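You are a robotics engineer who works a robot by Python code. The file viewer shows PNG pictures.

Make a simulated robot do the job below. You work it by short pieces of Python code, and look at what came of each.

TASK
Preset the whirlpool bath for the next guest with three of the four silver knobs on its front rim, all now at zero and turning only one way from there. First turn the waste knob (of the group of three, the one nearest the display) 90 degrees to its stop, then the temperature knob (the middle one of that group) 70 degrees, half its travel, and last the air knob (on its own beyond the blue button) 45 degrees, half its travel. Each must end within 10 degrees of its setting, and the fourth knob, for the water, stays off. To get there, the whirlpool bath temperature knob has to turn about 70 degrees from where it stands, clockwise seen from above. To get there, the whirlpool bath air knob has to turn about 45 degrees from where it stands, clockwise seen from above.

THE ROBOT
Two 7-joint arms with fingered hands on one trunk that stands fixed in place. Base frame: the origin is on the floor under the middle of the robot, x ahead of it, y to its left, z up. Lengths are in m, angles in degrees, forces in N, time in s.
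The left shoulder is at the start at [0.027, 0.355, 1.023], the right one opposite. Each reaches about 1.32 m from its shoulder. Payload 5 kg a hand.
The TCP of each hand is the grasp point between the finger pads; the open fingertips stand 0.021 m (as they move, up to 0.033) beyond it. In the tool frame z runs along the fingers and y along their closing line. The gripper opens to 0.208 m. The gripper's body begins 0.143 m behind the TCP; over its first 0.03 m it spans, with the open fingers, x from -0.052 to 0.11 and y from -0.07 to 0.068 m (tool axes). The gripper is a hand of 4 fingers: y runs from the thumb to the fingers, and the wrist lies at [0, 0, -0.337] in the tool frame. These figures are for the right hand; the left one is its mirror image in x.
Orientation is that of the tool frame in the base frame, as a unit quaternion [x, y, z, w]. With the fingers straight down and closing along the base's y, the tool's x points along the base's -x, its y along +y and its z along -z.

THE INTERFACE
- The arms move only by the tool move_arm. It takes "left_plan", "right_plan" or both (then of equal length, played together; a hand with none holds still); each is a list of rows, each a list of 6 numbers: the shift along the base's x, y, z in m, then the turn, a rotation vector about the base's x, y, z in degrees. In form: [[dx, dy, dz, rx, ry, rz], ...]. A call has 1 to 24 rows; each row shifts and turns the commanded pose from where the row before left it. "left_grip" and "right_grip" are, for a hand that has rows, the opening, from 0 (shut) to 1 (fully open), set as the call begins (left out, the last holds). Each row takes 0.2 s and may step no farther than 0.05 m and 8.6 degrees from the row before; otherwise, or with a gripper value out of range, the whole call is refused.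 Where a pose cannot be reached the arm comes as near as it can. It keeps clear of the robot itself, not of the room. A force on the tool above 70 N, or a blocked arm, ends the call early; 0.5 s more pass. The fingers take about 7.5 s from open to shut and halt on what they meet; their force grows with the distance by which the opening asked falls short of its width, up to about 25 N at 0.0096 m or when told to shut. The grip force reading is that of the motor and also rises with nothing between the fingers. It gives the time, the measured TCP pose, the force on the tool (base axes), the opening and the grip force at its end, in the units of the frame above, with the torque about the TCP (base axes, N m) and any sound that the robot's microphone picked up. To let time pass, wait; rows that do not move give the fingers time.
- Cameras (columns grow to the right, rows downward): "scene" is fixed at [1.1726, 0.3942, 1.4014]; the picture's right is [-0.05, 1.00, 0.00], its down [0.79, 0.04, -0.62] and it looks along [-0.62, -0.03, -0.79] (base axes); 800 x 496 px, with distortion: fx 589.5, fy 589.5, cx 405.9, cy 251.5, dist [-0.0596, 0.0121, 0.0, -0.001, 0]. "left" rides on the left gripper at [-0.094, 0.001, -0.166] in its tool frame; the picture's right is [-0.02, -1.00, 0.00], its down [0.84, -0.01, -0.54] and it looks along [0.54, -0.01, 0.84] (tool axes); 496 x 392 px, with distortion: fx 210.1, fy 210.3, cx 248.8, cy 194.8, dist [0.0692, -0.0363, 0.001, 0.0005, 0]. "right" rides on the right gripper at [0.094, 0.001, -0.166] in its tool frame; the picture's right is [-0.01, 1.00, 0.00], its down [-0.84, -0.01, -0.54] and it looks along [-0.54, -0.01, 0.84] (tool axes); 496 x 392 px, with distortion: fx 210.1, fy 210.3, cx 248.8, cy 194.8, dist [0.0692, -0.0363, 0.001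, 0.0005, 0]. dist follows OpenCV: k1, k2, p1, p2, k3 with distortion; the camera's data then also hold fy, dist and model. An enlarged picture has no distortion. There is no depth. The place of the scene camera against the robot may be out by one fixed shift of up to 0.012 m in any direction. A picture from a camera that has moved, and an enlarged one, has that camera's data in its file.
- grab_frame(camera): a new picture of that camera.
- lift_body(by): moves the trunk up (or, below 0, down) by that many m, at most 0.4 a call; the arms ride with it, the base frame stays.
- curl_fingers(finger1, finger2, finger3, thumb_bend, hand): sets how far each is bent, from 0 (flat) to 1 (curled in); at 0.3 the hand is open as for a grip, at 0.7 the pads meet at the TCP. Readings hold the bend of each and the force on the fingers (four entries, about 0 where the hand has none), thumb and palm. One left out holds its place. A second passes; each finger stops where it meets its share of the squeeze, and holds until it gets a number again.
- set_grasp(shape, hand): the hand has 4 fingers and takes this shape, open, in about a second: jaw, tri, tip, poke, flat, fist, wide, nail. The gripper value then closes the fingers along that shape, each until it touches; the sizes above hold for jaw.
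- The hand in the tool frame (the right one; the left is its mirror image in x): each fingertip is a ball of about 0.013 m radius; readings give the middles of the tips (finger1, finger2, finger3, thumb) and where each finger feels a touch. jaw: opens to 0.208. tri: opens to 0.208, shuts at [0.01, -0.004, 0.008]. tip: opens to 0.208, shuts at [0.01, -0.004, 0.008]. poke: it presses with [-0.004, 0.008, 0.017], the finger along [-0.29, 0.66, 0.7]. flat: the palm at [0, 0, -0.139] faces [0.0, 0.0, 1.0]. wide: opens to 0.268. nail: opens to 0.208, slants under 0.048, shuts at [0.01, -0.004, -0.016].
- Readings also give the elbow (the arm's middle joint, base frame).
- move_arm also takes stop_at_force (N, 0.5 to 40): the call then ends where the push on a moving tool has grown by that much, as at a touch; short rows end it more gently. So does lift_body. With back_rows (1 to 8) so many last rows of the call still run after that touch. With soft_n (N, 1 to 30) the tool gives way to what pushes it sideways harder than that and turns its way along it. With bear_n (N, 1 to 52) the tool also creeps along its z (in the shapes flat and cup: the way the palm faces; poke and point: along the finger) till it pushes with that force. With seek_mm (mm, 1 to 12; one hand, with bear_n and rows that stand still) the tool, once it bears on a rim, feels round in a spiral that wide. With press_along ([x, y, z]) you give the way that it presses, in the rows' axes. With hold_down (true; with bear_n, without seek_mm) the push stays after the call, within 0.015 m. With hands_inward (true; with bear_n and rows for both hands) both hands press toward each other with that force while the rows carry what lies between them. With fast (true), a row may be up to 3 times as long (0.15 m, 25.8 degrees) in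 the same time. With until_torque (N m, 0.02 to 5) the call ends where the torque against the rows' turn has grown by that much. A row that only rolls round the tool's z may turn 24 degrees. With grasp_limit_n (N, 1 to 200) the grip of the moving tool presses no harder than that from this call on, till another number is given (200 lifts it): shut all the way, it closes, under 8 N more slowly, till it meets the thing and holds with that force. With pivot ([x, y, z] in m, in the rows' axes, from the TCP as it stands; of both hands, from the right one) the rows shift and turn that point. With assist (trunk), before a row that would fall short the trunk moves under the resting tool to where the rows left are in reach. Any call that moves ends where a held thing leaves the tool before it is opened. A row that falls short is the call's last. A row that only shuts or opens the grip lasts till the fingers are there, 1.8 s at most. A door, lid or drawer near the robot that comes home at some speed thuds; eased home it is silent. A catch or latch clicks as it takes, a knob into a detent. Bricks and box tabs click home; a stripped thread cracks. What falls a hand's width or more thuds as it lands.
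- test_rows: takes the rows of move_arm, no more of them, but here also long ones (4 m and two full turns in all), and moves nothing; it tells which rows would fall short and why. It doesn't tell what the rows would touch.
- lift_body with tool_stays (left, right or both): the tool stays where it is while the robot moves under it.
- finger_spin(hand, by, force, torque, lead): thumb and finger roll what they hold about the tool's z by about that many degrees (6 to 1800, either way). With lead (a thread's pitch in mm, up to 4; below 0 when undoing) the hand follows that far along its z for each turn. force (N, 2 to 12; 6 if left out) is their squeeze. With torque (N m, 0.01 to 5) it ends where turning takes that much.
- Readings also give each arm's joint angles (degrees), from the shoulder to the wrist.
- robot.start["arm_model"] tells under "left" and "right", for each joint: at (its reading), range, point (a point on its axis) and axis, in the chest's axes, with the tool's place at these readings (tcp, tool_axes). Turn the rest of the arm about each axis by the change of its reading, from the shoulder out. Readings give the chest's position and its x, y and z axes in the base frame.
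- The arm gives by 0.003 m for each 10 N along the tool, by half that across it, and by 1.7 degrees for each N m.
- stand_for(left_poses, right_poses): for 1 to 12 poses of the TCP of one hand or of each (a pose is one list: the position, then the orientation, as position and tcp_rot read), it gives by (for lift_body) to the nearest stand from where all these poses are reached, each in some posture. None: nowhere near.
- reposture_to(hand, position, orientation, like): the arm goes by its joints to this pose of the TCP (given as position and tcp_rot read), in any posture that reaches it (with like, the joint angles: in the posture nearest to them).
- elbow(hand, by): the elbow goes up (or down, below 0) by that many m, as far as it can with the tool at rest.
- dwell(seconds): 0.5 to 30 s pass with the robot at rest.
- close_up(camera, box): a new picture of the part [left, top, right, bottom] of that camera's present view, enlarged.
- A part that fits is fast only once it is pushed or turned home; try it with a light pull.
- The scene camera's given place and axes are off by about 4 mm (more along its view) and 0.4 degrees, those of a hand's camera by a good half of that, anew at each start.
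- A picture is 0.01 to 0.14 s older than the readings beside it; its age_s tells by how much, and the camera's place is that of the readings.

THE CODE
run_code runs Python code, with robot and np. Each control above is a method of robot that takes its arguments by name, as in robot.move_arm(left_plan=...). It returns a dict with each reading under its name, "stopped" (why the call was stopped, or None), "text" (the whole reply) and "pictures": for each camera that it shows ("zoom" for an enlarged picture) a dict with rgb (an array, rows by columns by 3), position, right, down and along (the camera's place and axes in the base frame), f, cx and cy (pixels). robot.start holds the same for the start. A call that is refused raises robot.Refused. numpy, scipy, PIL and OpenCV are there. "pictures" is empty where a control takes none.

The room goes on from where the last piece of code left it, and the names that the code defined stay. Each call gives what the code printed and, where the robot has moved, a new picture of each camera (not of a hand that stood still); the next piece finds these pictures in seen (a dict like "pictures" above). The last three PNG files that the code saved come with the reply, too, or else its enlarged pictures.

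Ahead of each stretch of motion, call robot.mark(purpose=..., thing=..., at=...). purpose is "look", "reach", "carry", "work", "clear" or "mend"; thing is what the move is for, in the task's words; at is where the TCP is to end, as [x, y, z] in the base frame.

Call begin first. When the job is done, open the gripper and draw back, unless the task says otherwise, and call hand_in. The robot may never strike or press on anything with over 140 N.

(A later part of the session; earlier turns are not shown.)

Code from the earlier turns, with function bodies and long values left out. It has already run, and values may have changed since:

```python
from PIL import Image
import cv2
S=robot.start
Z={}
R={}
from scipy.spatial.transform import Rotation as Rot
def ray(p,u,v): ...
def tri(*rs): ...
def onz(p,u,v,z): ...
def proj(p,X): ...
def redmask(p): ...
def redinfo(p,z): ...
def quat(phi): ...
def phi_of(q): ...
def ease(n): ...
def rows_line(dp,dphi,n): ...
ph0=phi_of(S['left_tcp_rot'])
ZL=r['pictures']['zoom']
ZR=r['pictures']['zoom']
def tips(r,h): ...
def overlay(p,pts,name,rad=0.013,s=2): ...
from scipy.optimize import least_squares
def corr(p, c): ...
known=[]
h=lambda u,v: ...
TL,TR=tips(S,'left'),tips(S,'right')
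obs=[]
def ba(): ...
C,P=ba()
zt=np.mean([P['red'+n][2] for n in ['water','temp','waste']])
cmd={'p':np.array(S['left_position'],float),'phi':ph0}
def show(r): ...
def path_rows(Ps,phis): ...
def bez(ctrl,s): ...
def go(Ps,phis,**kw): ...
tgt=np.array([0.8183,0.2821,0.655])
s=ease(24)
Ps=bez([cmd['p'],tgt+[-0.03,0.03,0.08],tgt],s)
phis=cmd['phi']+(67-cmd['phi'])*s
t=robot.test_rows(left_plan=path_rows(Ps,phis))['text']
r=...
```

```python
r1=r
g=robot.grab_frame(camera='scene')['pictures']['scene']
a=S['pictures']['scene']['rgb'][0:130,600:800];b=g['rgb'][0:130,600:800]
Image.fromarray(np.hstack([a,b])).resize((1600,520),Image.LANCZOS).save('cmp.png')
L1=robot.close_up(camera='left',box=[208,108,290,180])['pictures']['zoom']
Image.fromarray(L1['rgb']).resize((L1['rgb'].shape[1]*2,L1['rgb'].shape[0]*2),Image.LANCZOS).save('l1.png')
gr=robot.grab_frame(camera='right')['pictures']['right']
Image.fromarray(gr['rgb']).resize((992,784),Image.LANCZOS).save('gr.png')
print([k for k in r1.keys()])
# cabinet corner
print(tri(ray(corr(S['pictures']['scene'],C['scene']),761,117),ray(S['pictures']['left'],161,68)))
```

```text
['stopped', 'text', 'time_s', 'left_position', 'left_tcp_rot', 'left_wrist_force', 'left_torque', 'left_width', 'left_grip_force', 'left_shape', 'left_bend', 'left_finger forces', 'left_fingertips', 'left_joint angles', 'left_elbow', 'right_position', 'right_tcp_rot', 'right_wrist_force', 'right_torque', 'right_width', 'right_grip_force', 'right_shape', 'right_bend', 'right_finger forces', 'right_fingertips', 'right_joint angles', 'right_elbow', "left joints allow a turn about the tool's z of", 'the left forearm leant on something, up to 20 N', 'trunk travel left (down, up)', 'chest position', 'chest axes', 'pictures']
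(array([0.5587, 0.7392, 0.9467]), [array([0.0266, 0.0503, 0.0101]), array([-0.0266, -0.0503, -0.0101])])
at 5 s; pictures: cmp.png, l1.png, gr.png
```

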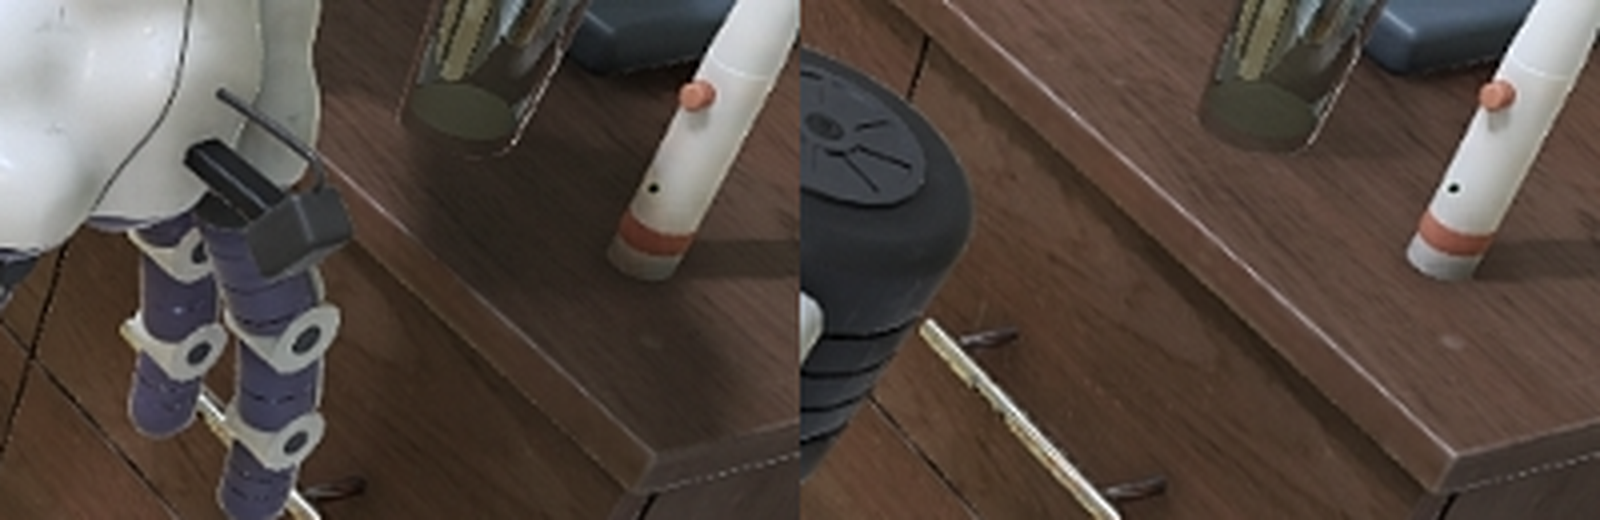

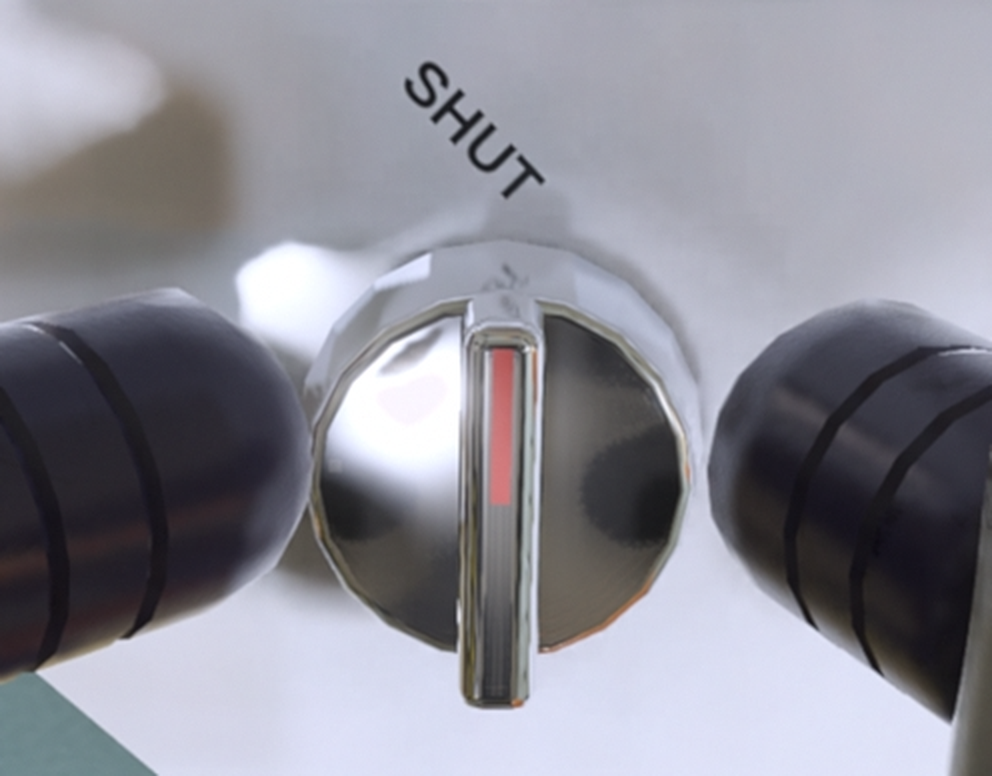

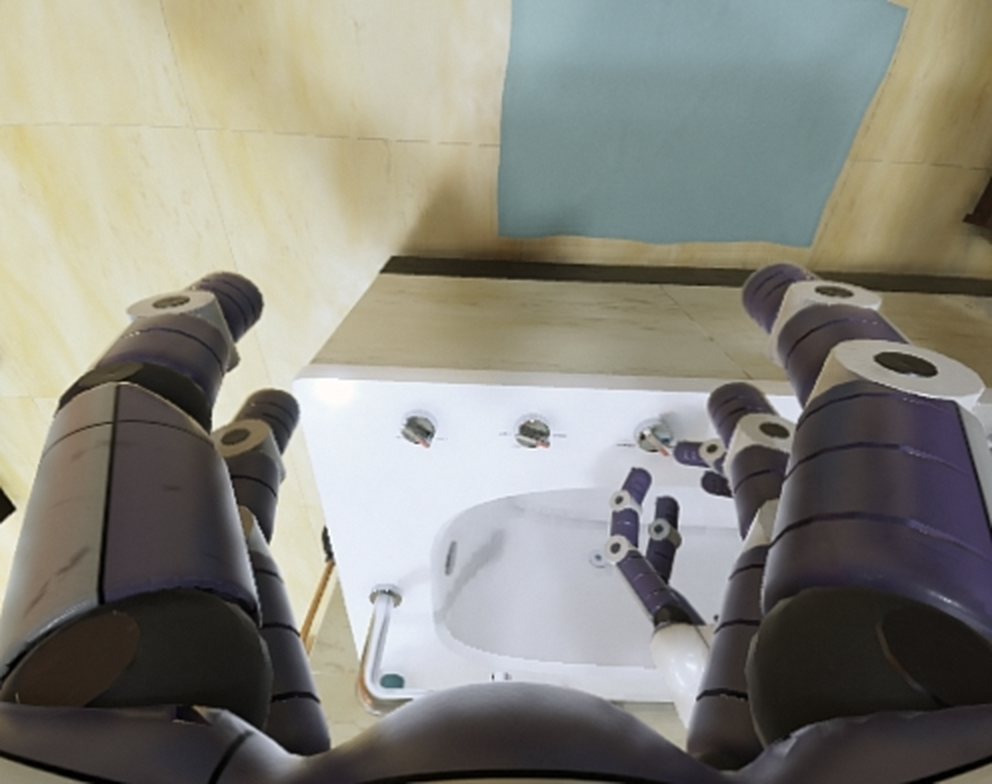

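```python
SC=corr(S['pictures']['scene'],C['scene'])
print('cab floor corner',onz(S['pictures']['left'],161,68,0),onz(S['pictures']['left'],195,350,0), onz(SC,565,231,0),onz(SC,466,85,0),onz(SC,412,0,0))
for z in (0.6,0.65,0.7,0.75,0.8,0.85,0.9): print(z,onz(SC,763,114,z),onz(SC,636,0,z),'glass',onz(SC,716,32,z),'brush',onz(SC,761,66,z))
obs.append(('left',L1,'redwaste',redmask(L1)[1]));print(redmask(L1)[1:])
obs.append(('left',L1,'SHUT',h(472,132)));obs.append(('scene',Z['waste'],'SHUT',np.array([541.5,316])))
T1=tips(r1,'left')
ZS1=robot.close_up(camera='scene',box=[270,345,420,440])['pictures']['zoom']
ZR1=robot.close_up(camera='right',box=[295,200,375,275])['pictures']['zoom']
L1b=robot.close_up(camera='left',box=[180,120,320,232])['pictures']['zoom']
overlay(corr(ZS1,C['scene']),T1,'a.png');overlay(corr(ZR1,C['right']),T1,'b.png');overlay(L1b,T1,'c.png')
C,P=ba()
```

```text
cab floor corner [0.3563 0.9709 0.    ] [-1.934   0.0666 -0.    ] [-0.0426  0.8197  0.    ] [-0.7766  0.5152  0.    ] [-1.4161  0.2714  0.    ]
0.6 [0.1101 1.1153 0.6   ] [-0.3586  0.9247  0.6   ] glass [-0.2166  1.1023  0.6   ] brush [-0.0747  1.1719  0.6   ]
0.65 [0.1759 1.0703 0.65  ] [-0.2637  0.8915  0.65  ] glass [-0.1306  1.0581  0.65  ] brush [0.0025 1.1233 0.65  ]
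0.7 [0.2416 1.0253 0.7   ] [-0.1689  0.8583  0.7   ] glass [-0.0446  1.0139  0.7   ] brush [0.0797 1.0748 0.7   ]
0.75 [0.3073 0.9802 0.75  ] [-0.0741  0.8251  0.75  ] glass [0.0414 0.9697 0.75  ] brush [0.1569 1.0262 0.75  ]
0.8 [0.3731 0.9352 0.8   ] [0.0207 0.7919 0.8   ] glass [0.1274 0.9254 0.8   ] brush [0.2341 0.9777 0.8   ]
0.85 [0.4388 0.8902 0.85  ] [0.1155 0.7587 0.85  ] glass [0.2134 0.8812 0.85  ] brush [0.3113 0.9292 0.85  ]
0.9 [0.5046 0.8451 0.9   ] [0.2103 0.7254 0.9   ] glass [0.2994 0.837  0.9   ] brush [0.3885 0.8806 0.9   ]
(array([250.4868, 213.0132]), np.int32(680))
a.png [1077.5556  357.2977]
a.png [717.6616 185.7985]
a.png [496.6971 529.8079]
a.png [869.4301 718.1055]
b.png [711.1836 425.5229]
b.png [582.0125 275.2984]
b.png [344.8843 409.7847]
b.png [480.2187 549.8736]
c.png [275.4632 204.1402]
c.png [295.2491 577.0793]
c.png [684.2871 585.7901]
c.png [732.3727 211.1978]
cost 3.4494873707319105 62 {'scene': array([-0.0053, -0.0039, -0.0019,  0.0034, -0.0022, -0.0017]), 'right': array([-0.0004, -0.0001,  0.0007,  0.0003, -0.0008,  0.0004]), 'left': array([ 0.0001, -0.0015, -0.0007,  0.0017,  0.    ,  0.    ])}
COLD [0.873  0.1772 0.5603] [0.0012 0.001  0.0028]
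DRAIN [0.8503 0.2639 0.5607] [0.0012 0.0009 0.0029]
HOT [0.9    0.1104 0.5601] [0.0012 0.0011 0.0028]
SHUT [0.8289 0.3164 0.5594] [0.0014 0.0009 0.0036]
redtemp [0.8758 0.1503 0.5872] [0.0012 0.001  0.0027]
redwaste [0.8229 0.2931 0.5873] [0.0012 0.0009 0.0027]
redwater [0.9351 0.0151 0.5869] [0.0012 0.0014 0.0027]
at 5 s; pictures: a.png, b.png, c.png
```

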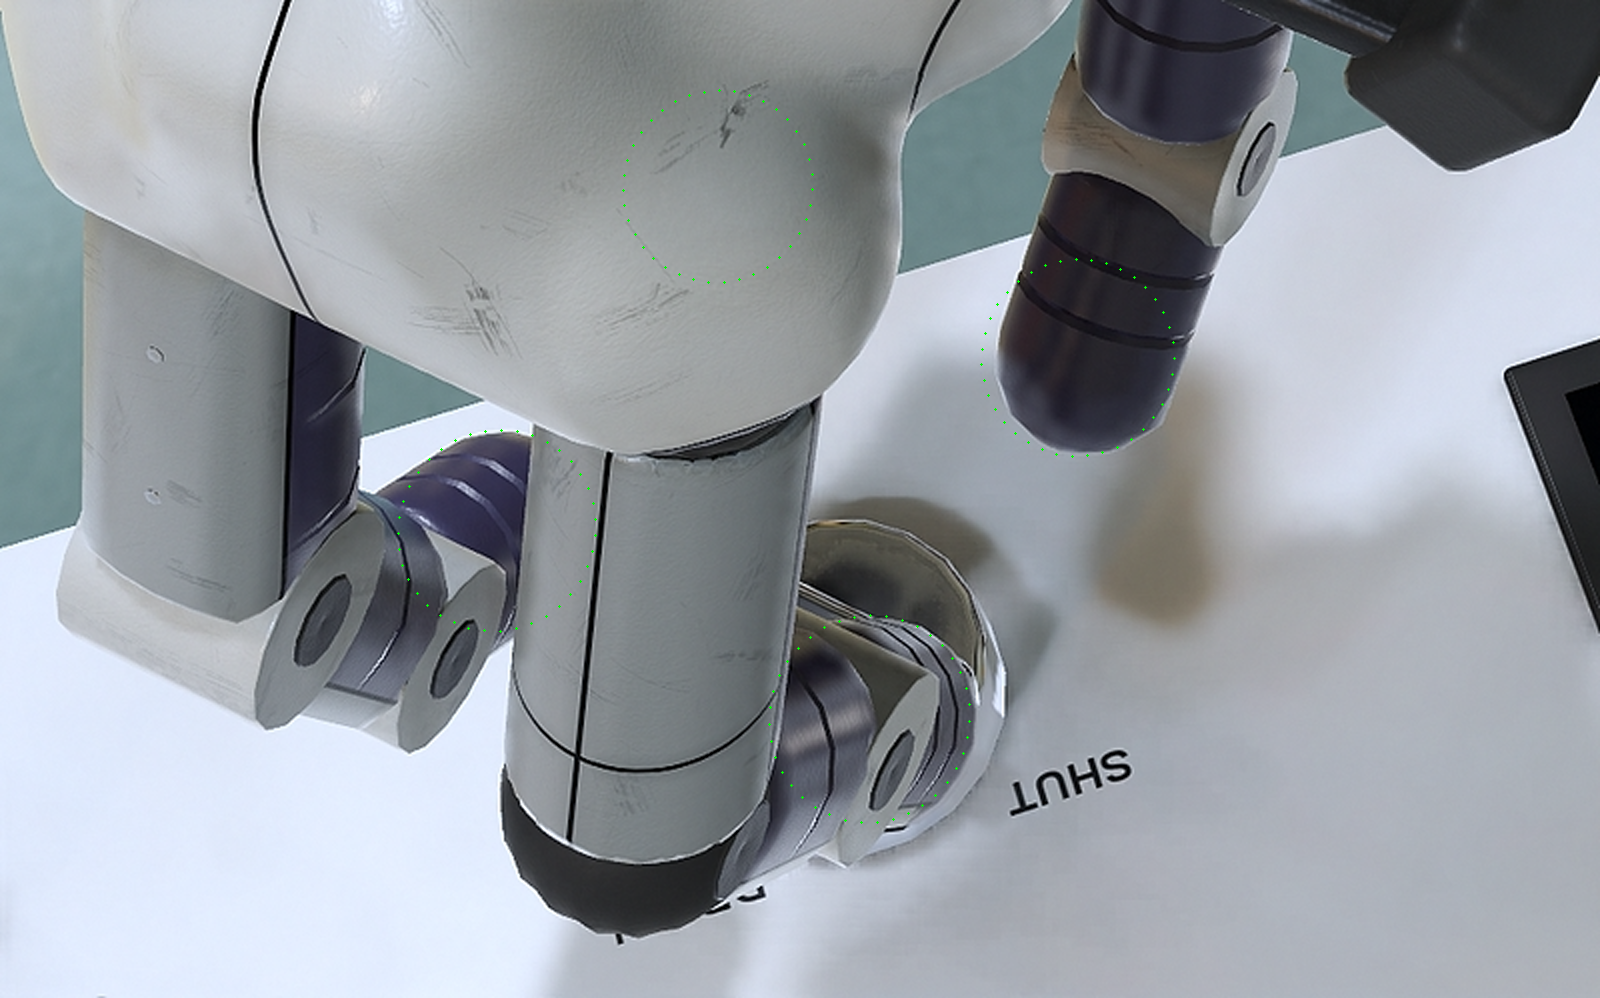

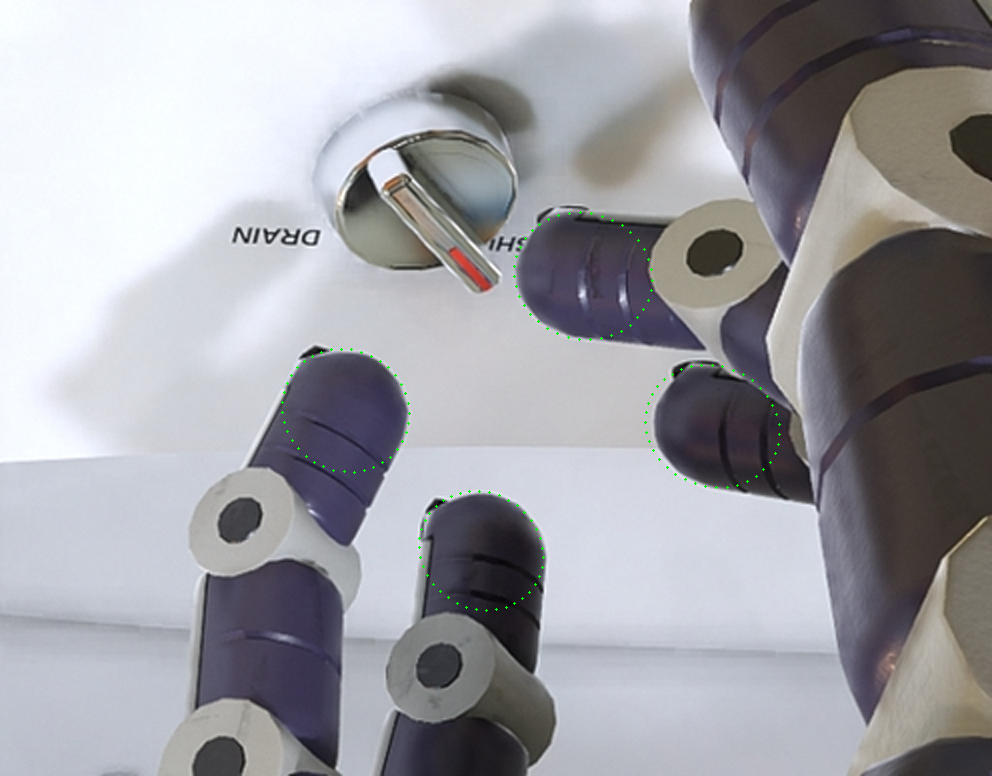

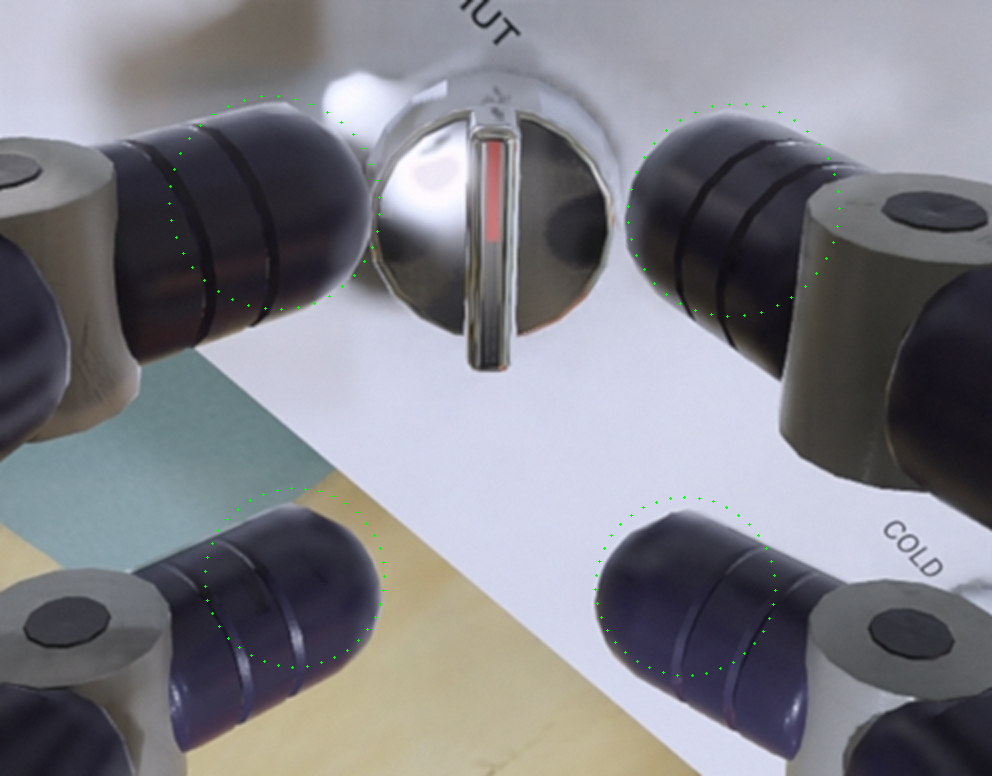

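```python
known.append(('scene',ZS1,T1[0],h(1090,358),0.0007))
for X,uv in zip(T1,[(714,427),(582,275),(345,411),(482,551)]): known.append(('right',ZR1,X,h(*uv),0.0007))
for X,uv in zip(T1,[(273,207),(292,582),(686,590),(733,215)]): known.append(('left',L1b,X,h(*uv),0.0008))
obs.append(('left',L1b,'COLD',h(913,548)))
C,P=ba()
zt=np.mean([P['red'+n][2] for n in ['water','temp','waste']])
K={}
for n in Z:
    c,a,_=redinfo(corr(Z[n],C['scene']),zt); K[n]=c-0.0122*np.array([np.cos(np.radians(a)),np.sin(np.radians(a))]);print(n,K[n],a,zt)
print('disc from left cam',onz(corr(L1,C['left']),*h(501,480),zt-0.0138))
zg=zt-0.0005
assert 0.583<zg<0.592
tgt=np.array([*K['waste'],zg])-[0.0004,0,0]
s=ease(8)
r=go(bez([cmd['p'],tgt],s),np.full(9,67.),left_grip=0.13)
if r['stopped'] is None and np.linalg.norm(r['left_wrist_force'])<3 and max(r['left_finger forces'])<1:
    r=go([cmd['p']]*3,[67.]*3,left_grip=0,grasp_limit_n=15)
```

```text
cost 5.808985865857406 82 {'scene': array([-0.0076, -0.0005, -0.0013,  0.0073, -0.0005, -0.0002]), 'right': array([-0.0002,  0.0001,  0.001 ,  0.0007, -0.0012,  0.0013]), 'left': array([-0.0001, -0.0003, -0.0002,  0.0018,  0.0013, -0.0006])}
COLD [0.8723 0.1765 0.5613] [0.0005 0.0004 0.0008]
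DRAIN [0.8498 0.2631 0.5617] [0.0005 0.0005 0.0008]
HOT [0.8992 0.1099 0.5612] [0.0006 0.0005 0.001 ]
SHUT [0.8286 0.3154 0.5605] [0.0007 0.0005 0.0022]
redtemp [0.8752 0.1498 0.5881] [0.0005 0.0005 0.0009]
redwaste [0.8226 0.2921 0.5882] [0.0004 0.0004 0.0007]
redwater [0.9341 0.0149 0.5879] [0.0007 0.0007 0.0012]
water [0.9293 0.0038] 66.72830362429444 0.5880521622892138
temp [0.8756 0.1374] 91.46766210073154 0.5880521622892138
waste [0.8178 0.2809] 66.7506413446449 0.5880521622892138
air [0.6537 0.6887] 66.78488863329859 0.5880521622892138
disc from left cam [0.8184 0.2816 0.5743]
time_s: 7.1
left_position: [0.8184, 0.2811, 0.5879]
left_tcp_rot: [-0.551, 0.835, 0.0, 0.0]
left_wrist_force: [0.1, 0.4, 0.6]
left_torque: [-0.04, 0.05, 0.04]
left_width: 0.0271
left_grip_force: 0.1
left_shape: jaw
left_bend: [0.65, 0.65, 0.65, 0.64]
left_finger forces: [0.0, 0.0, 0.0, 0.0, 0.0, 0.0]
left_fingertips: [[-0.0289, 0.0261, 0.009], [0.0285, 0.026, 0.0094], [0.0288, -0.0251, 0.0081], [-0.0289, -0.0268, 0.0078]]
left_joint angles: [75.8, 31.8, -75.5, 79.6, -104.2, 93.4, 22.6]
left_elbow: [0.4638, 0.5932, 0.9066]
right_position: [0.6747, 0.0002, 0.8253]
right_tcp_rot: [-0.219, 0.976, 0.0, 0.0]
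right_wrist_force: [-0.6, 0.2, -1.0]
right_torque: [0.0, -0.03, -0.02]
right_width: 0.2081
right_grip_force: 0.0
right_shape: jaw
right_bend: [0.3, 0.3, 0.3, 0.3]
right_finger forces: [0.0, 0.0, 0.1, 0.1, 0.0, 0.0]
right_fingertips: [[0.0285, 0.1158, 0.0094], [-0.0293, 0.1158, 0.0086], [-0.0289, -0.1156, 0.0101], [0.0289, -0.1164, 0.0079]]
right_joint angles: [87.4, 11.0, -68.1, 88.8, -94.7, 110.9, 140.9]
right_elbow: [0.5348, -0.4198, 0.9993]
left joints allow a turn about the tool's z of: [190.0, -150.0]
trunk travel left (down, up): [-0.401, 0.22]
chest position: [0.0066, -0.0, 1.0215]
chest axes: [[0.9996, 0.0, -0.0265], [0.0, 1.0, 0.0], [0.0265, 0.0, 0.9996]]
phi 66.84006239334234
time_s: 9.1
left_position: [0.8172, 0.2821, 0.5876]
left_tcp_rot: [-0.551, 0.835, 0.0, 0.0]
left_wrist_force: [0.7, 0.1, -2.0]
left_mean force: [-0.46, -0.03, 0.24]
left_torque: [0.01, -0.02, 0.01]
left_width: 0.002
left_grip_force: 14.7
left_shape: jaw
left_bend: [0.71, 0.7, 0.7, 0.69]
left_finger forces: [11.6, 13.1, 13.5, 0.0, 10.9, 0.1]
left_fingertips: [[-0.0292, 0.0098, 0.008], [0.0286, 0.0113, 0.0082], [0.0297, -0.013, 0.0074], [-0.0301, -0.0119, 0.0073]]
left_touch: [[-0.0233, 0.0035, 0.0082], [0.0227, 0.0032, 0.0076], [0.0231, -0.0056, 0.008], [-0.0231, -0.0046, 0.0069]]
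left_joint angles: [75.7, 31.8, -75.5, 79.7, -104.2, 93.4, 22.6]
left_elbow: [0.4638, 0.5943, 0.9074]
right_position: [0.6749, 0.0002, 0.8251]
right_tcp_rot: [-0.219, 0.976, 0.0, 0.0]
right_wrist_force: [0.1, -0.9, -0.4]
right_mean force: [-0.16, 0.14, -0.04]
right_torque: [0.0, 0.01, 0.01]
right_width: 0.2081
right_grip_force: 0.1
right_shape: jaw
right_bend: [0.3, 0.3, 0.3, 0.3]
right_finger forces: [0.0, 0.0, 0.1, 0.0, 0.1, 0.0]
right_fingertips: [[0.0285, 0.1158, 0.0094], [-0.0293, 0.1158, 0.0086], [-0.0289, -0.1156, 0.0101], [0.0289, -0.1164, 0.0079]]
right_joint angles: [87.4, 11.0, -68.1, 88.8, -94.7, 110.9, 140.9]
right_elbow: [0.534, -0.4187, 0.9975]
left joints allow a turn about the tool's z of: [190.0, -150.0]
trunk travel left (down, up): [-0.401, 0.22]
chest position: [0.0068, 0.0001, 1.0214]
chest axes: [[0.9996, 0.0, -0.0267], [0.0, 1.0, -0.0001], [0.0267, 0.0001, 0.9996]]
phi 66.84006239334234
at 9 s; pictures: scene, left
```

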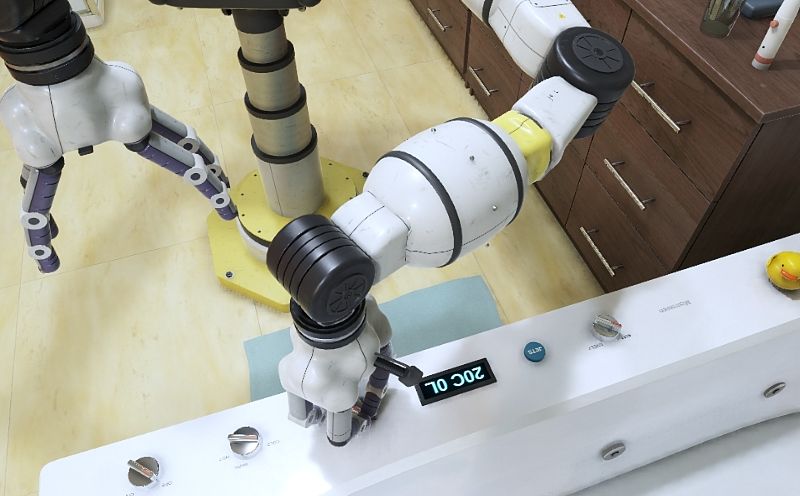

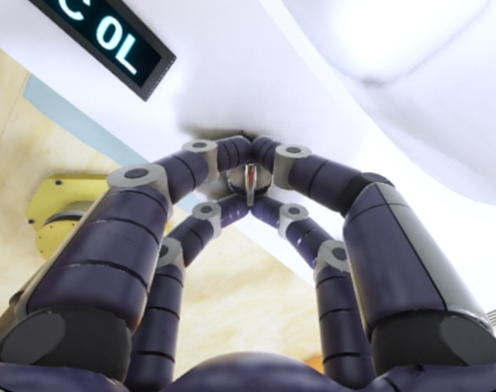

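```python
def look(name,z=None):
    p=robot.close_up(camera='left',box=[200,135,300,215])['pictures']['zoom']
    Image.fromarray(p['rgb']).resize((p['rgb'].shape[1]*2,p['rgb'].shape[0]*2),Image.LANCZOS).save(name)
    try:
        i=redinfo(corr(p,C['left']),zt);print(name,i);return i
    except Exception as e: print(e)
look('g0.png')
robot.mark(purpose='work',thing='waste knob',at=[float(x) for x in cmd['p']])
s=ease(12)
r=go([cmd['p']]*13,67-91*s,until_torque=0.45)
look('g1.png')
```

```text
g0.png (array([0.8226, 0.2908]), np.float64(66.63796891183367), array([0.0023, 0.0167]))
time_s: 11.9
left_position: [0.8181, 0.2819, 0.5872]
left_tcp_rot: [0.208, 0.978, -0.002, -0.001]
left_wrist_force: [5.2, -1.4, -0.2]
left_torque: [0.02, -0.08, 0.18]
left_width: 0.0025
left_grip_force: 15.0
left_shape: jaw
left_bend: [0.71, 0.71, 0.7, 0.69]
left_finger forces: [14.6, 12.8, 14.9, 0.0, 13.0, 0.0]
left_fingertips: [[-0.0292, 0.0098, 0.008], [0.0286, 0.0113, 0.0082], [0.0294, -0.0148, 0.0073], [-0.0301, -0.0119, 0.0073]]
left_touch: [[-0.0222, 0.0047, 0.0081], [0.0244, 0.0036, 0.0083], [0.0226, -0.006, 0.0091], [-0.0237, -0.0053, 0.0066]]
left_joint angles: [78.9, 32.3, -80.7, 79.3, -100.7, 90.5, -67.9]
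left_elbow: [0.4655, 0.5943, 0.9268]
right_position: [0.6751, 0.0002, 0.8249]
right_tcp_rot: [-0.219, 0.976, 0.0, 0.0]
right_wrist_force: [-0.3, -0.3, 0.3]
right_torque: [0.03, 0.01, 0.0]
right_width: 0.2081
right_grip_force: 0.0
right_shape: jaw
right_bend: [0.3, 0.3, 0.3, 0.3]
right_finger forces: [0.0, 0.1, 0.0, 0.0, 0.0, 0.1]
right_fingertips: [[0.0285, 0.1158, 0.0094], [-0.0293, 0.1158, 0.0086], [-0.0289, -0.1156, 0.0101], [0.0289, -0.1164, 0.0079]]
right_joint angles: [87.5, 11.0, -68.2, 88.8, -94.7, 110.9, 140.9]
right_elbow: [0.5348, -0.4167, 1.0013]
left joints allow a turn about the tool's z of: [100.0, -240.0]
trunk travel left (down, up): [-0.401, 0.22]
chest position: [0.0069, -0.0, 1.0214]
chest axes: [[0.9996, 0.0, -0.0269], [0.0, 1.0, 0.0001], [0.0269, -0.0001, 0.9996]]
phi -24.01355605105818
g1.png (array([0.8276, 0.2762]), np.float64(-23.484717571027254), array([0.0022, 0.017 ]))
at 12 s; pictures: scene, left, g0.png, g1.png
```

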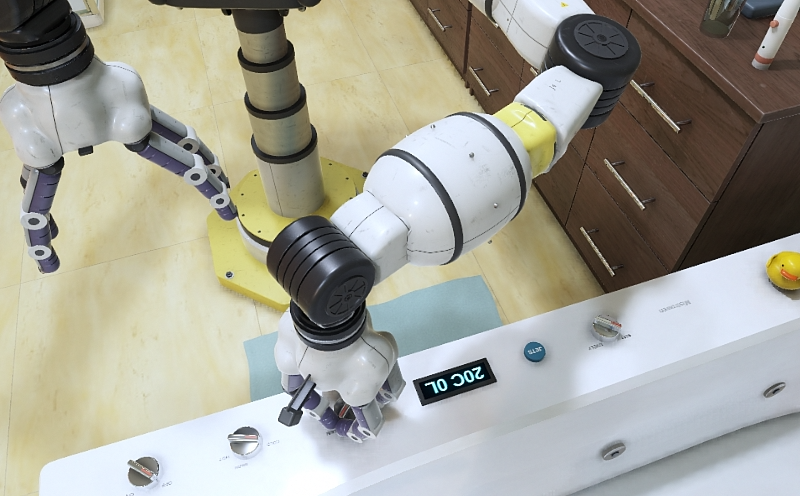

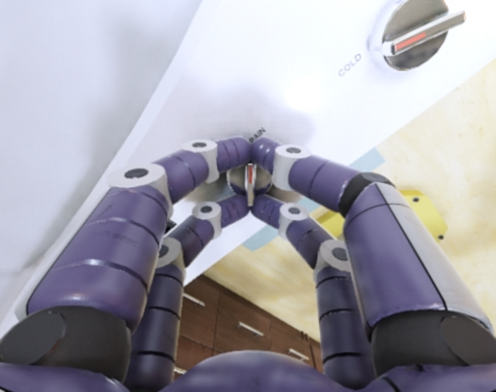

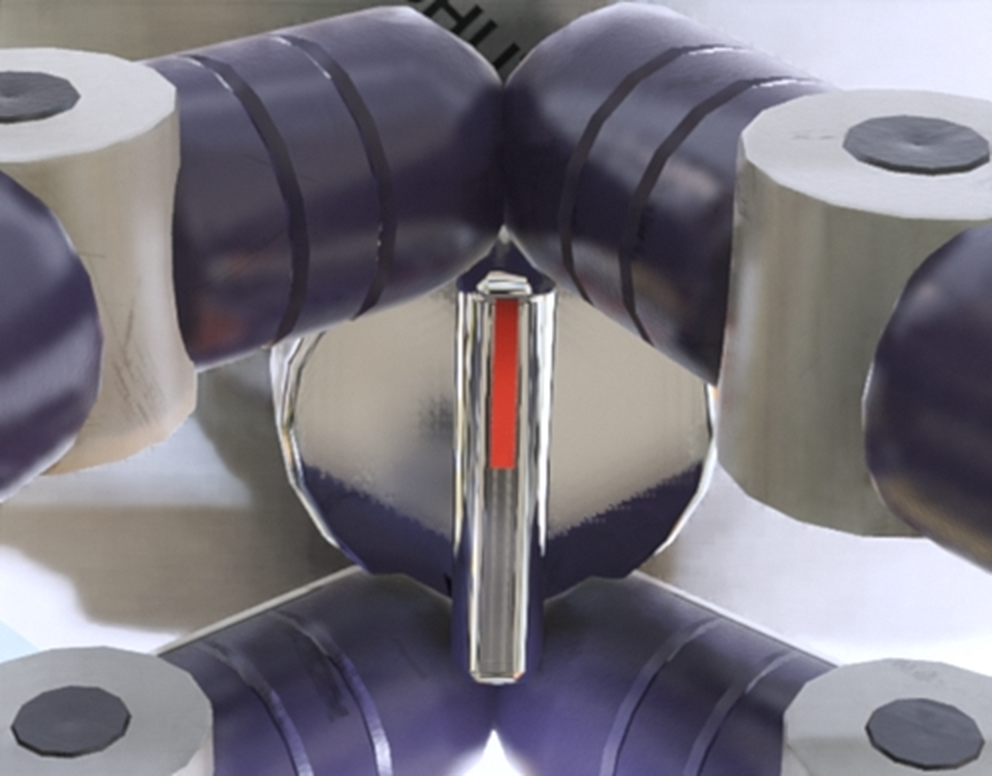

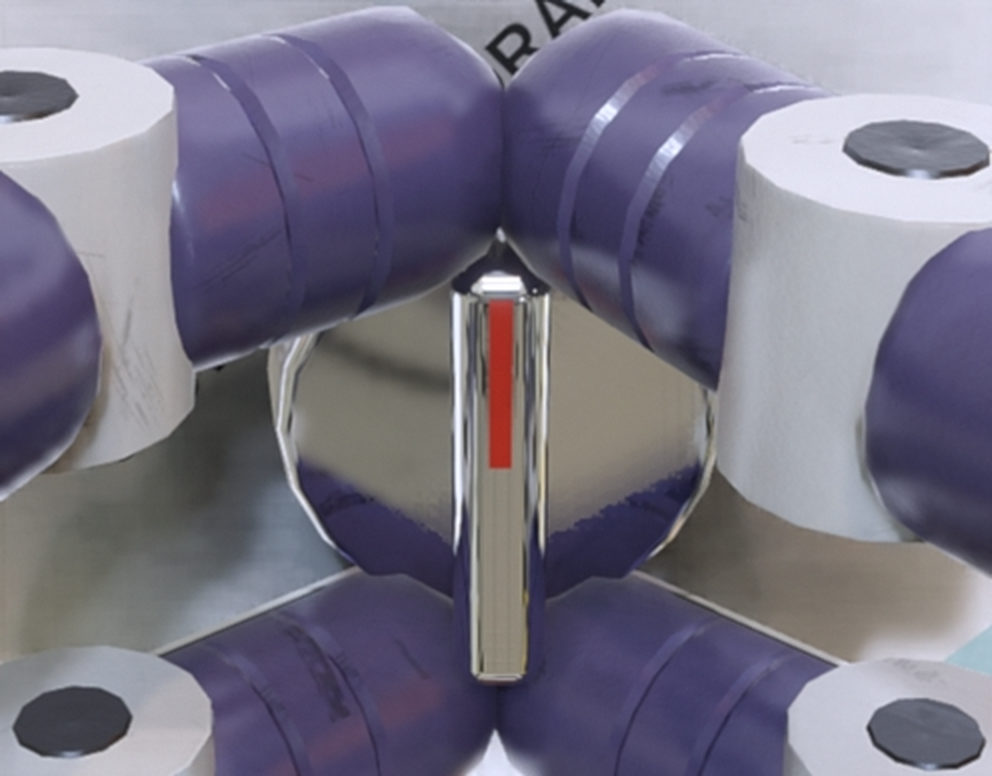

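```python
pt=robot.close_up(camera='left',box=[360,0,480,96])['pictures']['zoom']
print('temp by hand cam',redinfo(corr(pt,C['left']),zt),P['redtemp'])
def ramp(n,a,b,flat=0.0):
    t=np.linspace(0,1,1001); e=(1-flat)/2
    v=np.sin(np.pi/2*np.clip(np.minimum(t,1-t)/e,0,1)); c=np.cumsum(v);c=(c-c[0])/(c[-1]-c[0])
    return np.interp(np.clip((np.arange(n+1)-a)/(b-a),0,1),t,c)
n=22
tgt=np.array([0.8753,0.1380,zg]); p=cmd['p'].copy()
sl=ramp(n,3,17); Ps=p+np.outer(sl,tgt-p); Ps[:,2]=zg+0.05*(ramp(n,0,6)-ramp(n,14,22))
phis=cmd['phi']+(91.7-cmd['phi'])*ramp(n,1,19,0.45)
print(np.diff(phis).max())
t=robot.test_rows(left_plan=path_rows(Ps,phis))['text'];print(t)
if 'every row is in reach' in t:
    robot.mark(purpose='clear',thing='waste knob',at=[float(x) for x in cmd['p']])
    r=go([cmd['p']]*2,[cmd['phi']]*2,left_grip=0.13)
    if r['left_width']>0.022 and max(r['left_finger forces'])<1:
        robot.mark(purpose='reach',thing='temperature knob',at=[float(x) for x in tgt])
        r=go(Ps,phis)
        look('t0.png')
```

```text
temp by hand cam (array([0.8736, 0.1479]), np.float64(91.66164270292165), array([0.0024, 0.0171])) [0.8752 0.1498 0.5881]
8.033317166894207
every row is in reach
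left fingertips at the last pose, as now bent (base frame): [[0.864, 0.167, 0.58], [0.865, 0.109, 0.58], [0.89, 0.11, 0.58], [0.886, 0.169, 0.581]]
time_s: 13.9
left_position: [0.8184, 0.2823, 0.5859]
left_tcp_rot: [0.208, 0.978, -0.002, -0.003]
left_wrist_force: [0.9, -0.3, -0.5]
left_mean force: [0.09, -0.03, -0.16]
left_torque: [-0.01, 0.0, 0.01]
left_width: 0.0287
left_grip_force: 0.1
left_shape: jaw
left_bend: [0.65, 0.65, 0.65, 0.65]
left_finger forces: [0.0, 0.0, 0.0, 0.0, 0.0, 0.0]
left_fingertips: [[-0.0294, 0.0271, 0.0076], [0.0287, 0.0267, 0.0085], [0.0293, -0.0274, 0.0077], [-0.0303, -0.0265, 0.0083]]
left_joint angles: [78.8, 32.2, -80.7, 79.1, -100.7, 90.4, -68.0]
left_elbow: [0.4651, 0.5967, 0.9286]
right_position: [0.6748, 0.0002, 0.8251]
right_tcp_rot: [-0.219, 0.976, 0.0, 0.0]
right_wrist_force: [-0.4, 0.1, -0.4]
right_mean force: [0.2, 0.1, 0.04]
right_torque: [0.01, -0.02, 0.02]
right_width: 0.2081
right_grip_force: 0.0
right_shape: jaw
right_bend: [0.3, 0.3, 0.3, 0.3]
right_finger forces: [0.0, 0.0, 0.0, 0.0, 0.0, 0.1]
right_fingertips: [[0.0285, 0.1158, 0.0094], [-0.0293, 0.1158, 0.0086], [-0.0289, -0.1156, 0.0101], [0.0289, -0.1164, 0.0079]]
right_joint angles: [87.4, 11.0, -68.1, 88.8, -94.7, 110.9, 140.9]
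right_elbow: [0.5327, -0.4196, 0.9998]
left joints allow a turn about the tool's z of: [100.0, -240.0]
trunk travel left (down, up): [-0.399, 0.222]
chest position: [0.0067, -0.0, 1.0214]
chest axes: [[0.9996, 0.0, -0.0266], [0.0, 1.0, 0.0], [0.0266, 0.0, 0.9996]]
phi -24.014161431105297
time_s: 18.7
left_position: [0.8758, 0.1391, 0.5871]
left_tcp_rot: [0.718, -0.696, 0.0, -0.003]
left_wrist_force: [0.0, 0.5, 0.0]
left_torque: [-0.01, -0.03, 0.02]
left_width: 0.0287
left_grip_force: 0.0
left_shape: jaw
left_bend: [0.65, 0.65, 0.65, 0.65]
left_finger forces: [0.0, 0.1, 0.0, 0.0, 0.0, 0.0]
left_fingertips: [[-0.0294, 0.0271, 0.0076], [0.0287, 0.0267, 0.0085], [0.0293, -0.0274, 0.0077], [-0.0303, -0.0265, 0.0083]]
left_joint angles: [78.2, 14.4, -76.5, 61.5, -106.4, 92.6, 46.9]
left_elbow: [0.5182, 0.4469, 0.9144]
right_position: [0.6748, 0.0002, 0.8252]
right_tcp_rot: [-0.219, 0.976, 0.0, 0.0]
right_wrist_force: [0.3, -0.1, 0.2]
right_torque: [-0.01, -0.02, 0.02]
right_width: 0.2081
right_grip_force: 0.0
right_shape: jaw
right_bend: [0.3, 0.3, 0.3, 0.3]
right_finger forces: [0.1, 0.0, 0.0, 0.0, 0.0, 0.0]
right_fingertips: [[0.0285, 0.1158, 0.0094], [-0.0293, 0.1158, 0.0086], [-0.0289, -0.1156, 0.0101], [0.0289, -0.1164, 0.0079]]
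right_joint angles: [87.5, 11.0, -68.1, 88.8, -94.7, 110.9, 140.9]
right_elbow: [0.533, -0.4192, 1.0001]
left joints allow a turn about the tool's z of: [220.0, -130.0]
trunk travel left (down, up): [-0.399, 0.222]
chest position: [0.0067, -0.0, 1.0214]
chest axes: [[0.9996, 0.0, -0.0266], [0.0, 1.0, 0.0], [0.0266, 0.0, 0.9996]]
phi 91.78326714395398
t0.png (array([0.8759, 0.149 ]), np.float64(91.60248623104737), array([0.002 , 0.0165]))
at 19 s; pictures: scene, left, t0.png
```

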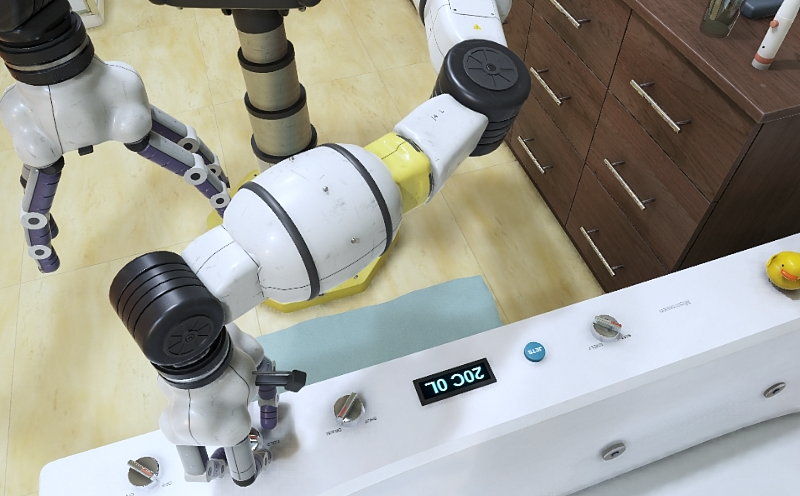

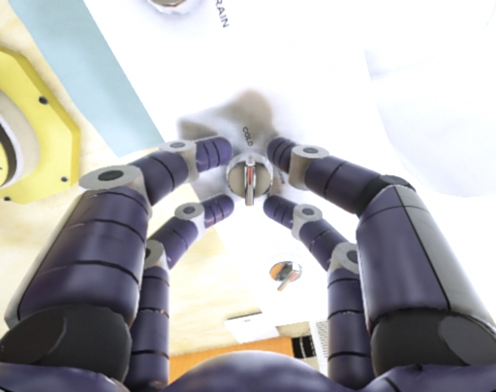

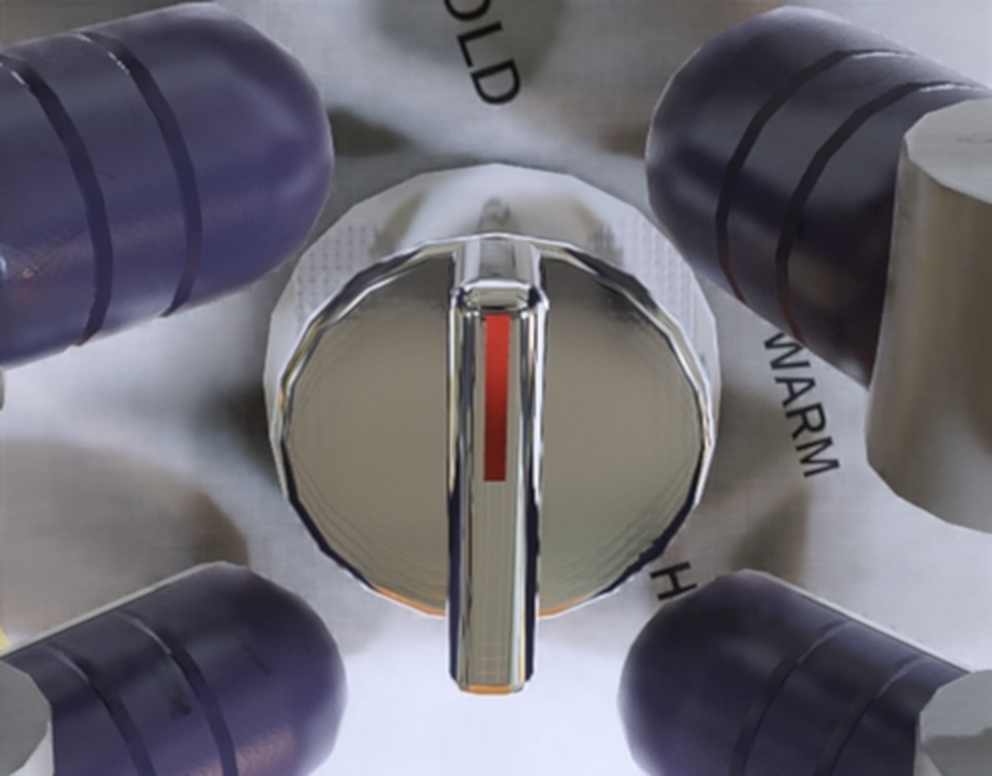

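```python
def brief(r):
    print('stopped',r['stopped']);print('\n'.join(l for l in r['text'].split('\n') if not l.startswith(('right_','chest'))));print('phi',phi_of(r['left_tcp_rot']))
def go(Ps,phis,**kw):
    r=robot.move_arm(left_plan=path_rows(Ps,phis),**kw)
    if r['stopped'] is None: cmd['p']=np.array(Ps[-1]);cmd['phi']=phis[-1]
    else: cmd['p']=np.array(r['left_position']);cmd['phi']=phi_of(r['left_tcp_rot'])
    brief(r);return r
p=cmd['p'].copy();q=p+[0,-0.001,0.0003]
r=go([p,q,q],[cmd['phi']]*3,left_grip=0,grasp_limit_n=15)
f=r['left_finger forces']
if r['stopped'] is None and min(f[0],f[1],f[2],f[4])>4:
    robot.mark(purpose='work',thing='temperature knob',at=[float(x) for x in cmd['p']])
    r=go([cmd['p']]*11,cmd['phi']-70.3*ease(10),until_torque=0.45)
look('t1.png')
```

```text
stopped None
time_s: 19.6
left_position: [0.8757, 0.1378, 0.5875]
left_tcp_rot: [0.718, -0.696, 0.0, -0.003]
left_wrist_force: [-0.2, -1.1, 0.4]
left_torque: [0.03, -0.01, 0.01]
left_width: 0.0104
left_grip_force: 0.1
left_shape: jaw
left_bend: [0.67, 0.68, 0.68, 0.69]
left_finger forces: [0.0, 0.0, 0.0, 0.0, 0.1, 0.1]
left_fingertips: [[-0.0289, 0.02, 0.008], [0.0286, 0.0188, 0.0083], [0.0286, -0.0191, 0.0073], [-0.0296, -0.0156, 0.0082]]
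left_joint angles: [78.3, 14.2, -76.5, 61.4, -106.4, 92.6, 47.0]
left_elbow: [0.5171, 0.4472, 0.9155]
left joints allow a turn about the tool's z of: [220.0, -130.0]
trunk travel left (down, up): [-0.399, 0.222]
phi 91.78326714395398
t1.png (array([0.8765, 0.1496]), np.float64(91.75551981782682), array([0.0021, 0.0165]))
at 20 s; pictures: scene, left, t1.png
```

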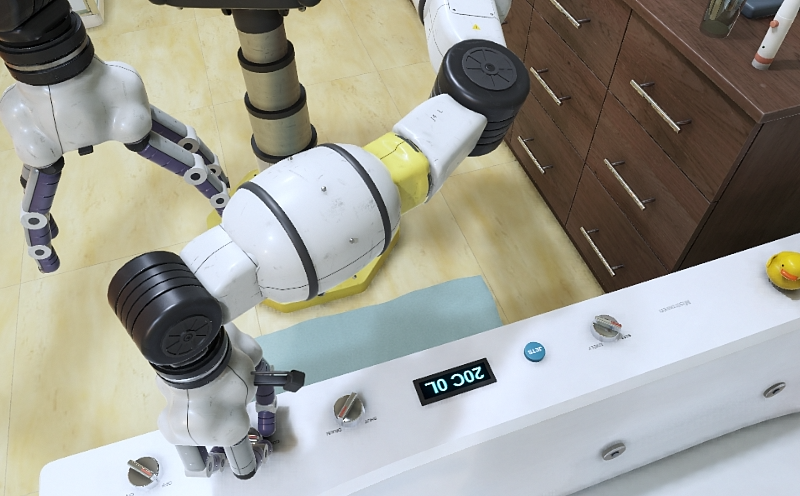

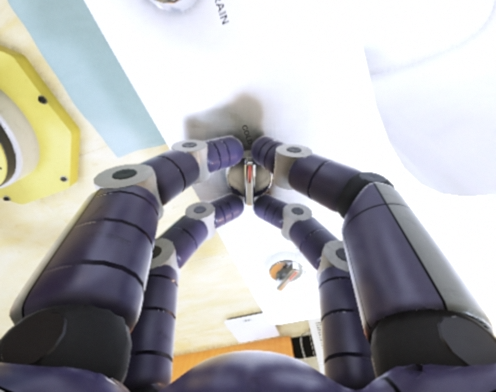

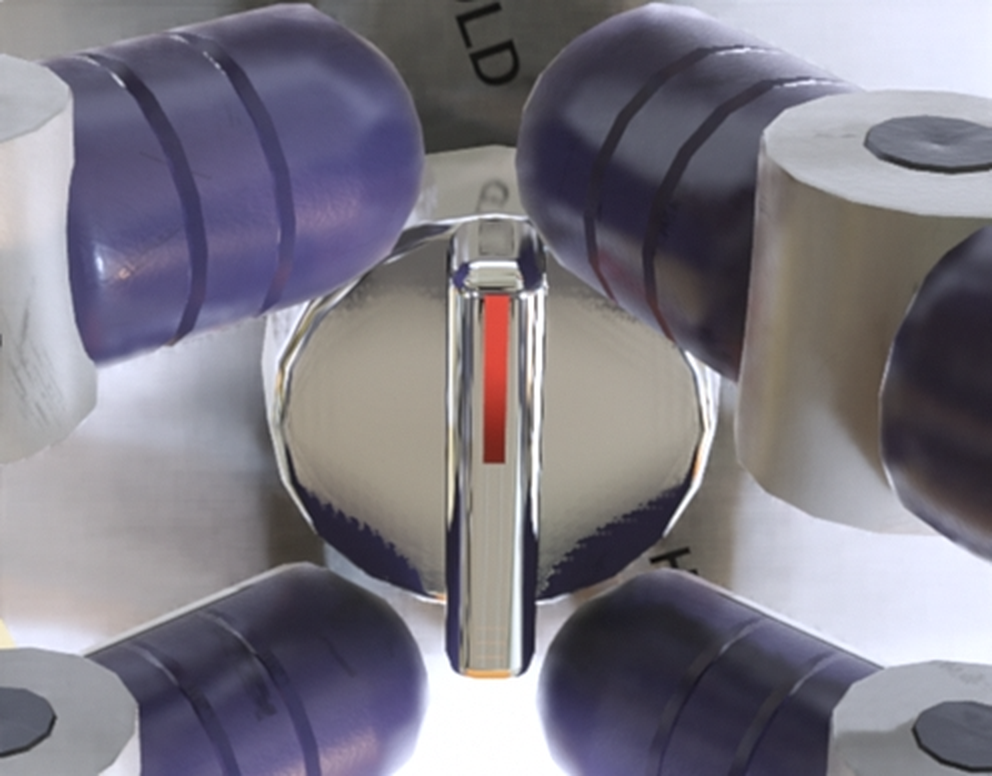

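```python
r=go([cmd['p']]*3,[cmd['phi']]*3,left_grip=0,grasp_limit_n=15)
f=r['left_finger forces']
if r['stopped'] is None and min(f[0],f[1],f[2],f[4])>4:
    robot.mark(purpose='work',thing='temperature knob',at=[float(x) for x in cmd['p']])
    r=go([cmd['p']]*11,cmd['phi']-70.3*ease(10),until_torque=0.45)
look('t1.png')
```

```text
stopped None
time_s: 21.1
left_position: [0.876, 0.1378, 0.5857]
left_tcp_rot: [0.718, -0.696, 0.0, -0.003]
left_wrist_force: [-0.2, -0.8, 0.5]
left_mean force: [0.47, 0.07, 0.21]
left_torque: [0.01, -0.03, 0.04]
left_width: 0.0019
left_grip_force: 10.6
left_shape: jaw
left_bend: [0.7, 0.7, 0.7, 0.7]
left_finger forces: [7.0, 9.2, 9.2, 0.0, 8.5, 0.0]
left_fingertips: [[-0.0291, 0.012, 0.007], [0.0294, 0.0122, 0.0075], [0.0289, -0.0138, 0.0075], [-0.0295, -0.0122, 0.0079]]
left_touch: [[-0.0234, 0.0037, 0.0069], [0.0228, 0.0037, 0.0077], [0.023, -0.005, 0.0089], [-0.0228, -0.0053, 0.0081]]
left_joint angles: [78.2, 14.2, -76.5, 61.4, -106.4, 92.6, 47.0]
left_elbow: [0.5171, 0.4472, 0.9155]
left joints allow a turn about the tool's z of: [220.0, -130.0]
trunk travel left (down, up): [-0.399, 0.222]
phi 91.78326714395398
stopped None
time_s: 23.4
left_position: [0.8764, 0.1379, 0.5859]
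left_tcp_rot: [-0.185, 0.983, 0.0, 0.001]
left_wrist_force: [3.6, 2.0, -0.5]
left_torque: [-0.03, 0.01, 0.01]
left_width: 0.0011
left_grip_force: 14.9
left_shape: jaw
left_bend: [0.71, 0.7, 0.7, 0.7]
left_finger forces: [11.7, 12.3, 12.7, 0.0, 11.5, 0.0]
left_fingertips: [[-0.0294, 0.0111, 0.0072], [0.0294, 0.0122, 0.0075], [0.0289, -0.0138, 0.0075], [-0.0295, -0.0104, 0.0077]]
left_touch: [[-0.0224, 0.0035, 0.0072], [0.0224, 0.0041, 0.0078], [0.0224, -0.0056, 0.0076], [-0.0229, -0.0056, 0.0065]]
left_joint angles: [80.5, 14.7, -81.0, 61.3, -102.4, 90.2, -23.0]
left_elbow: [0.5231, 0.4498, 0.9289]
left joints allow a turn about the tool's z of: [150.0, -200.0]
trunk travel left (down, up): [-0.399, 0.222]
phi 21.316743822071047
t1.png (array([0.8852, 0.1411]), np.float64(21.332042775039998), array([0.0023, 0.017 ]))
at 23 s; pictures: scene, left, t1.png
```

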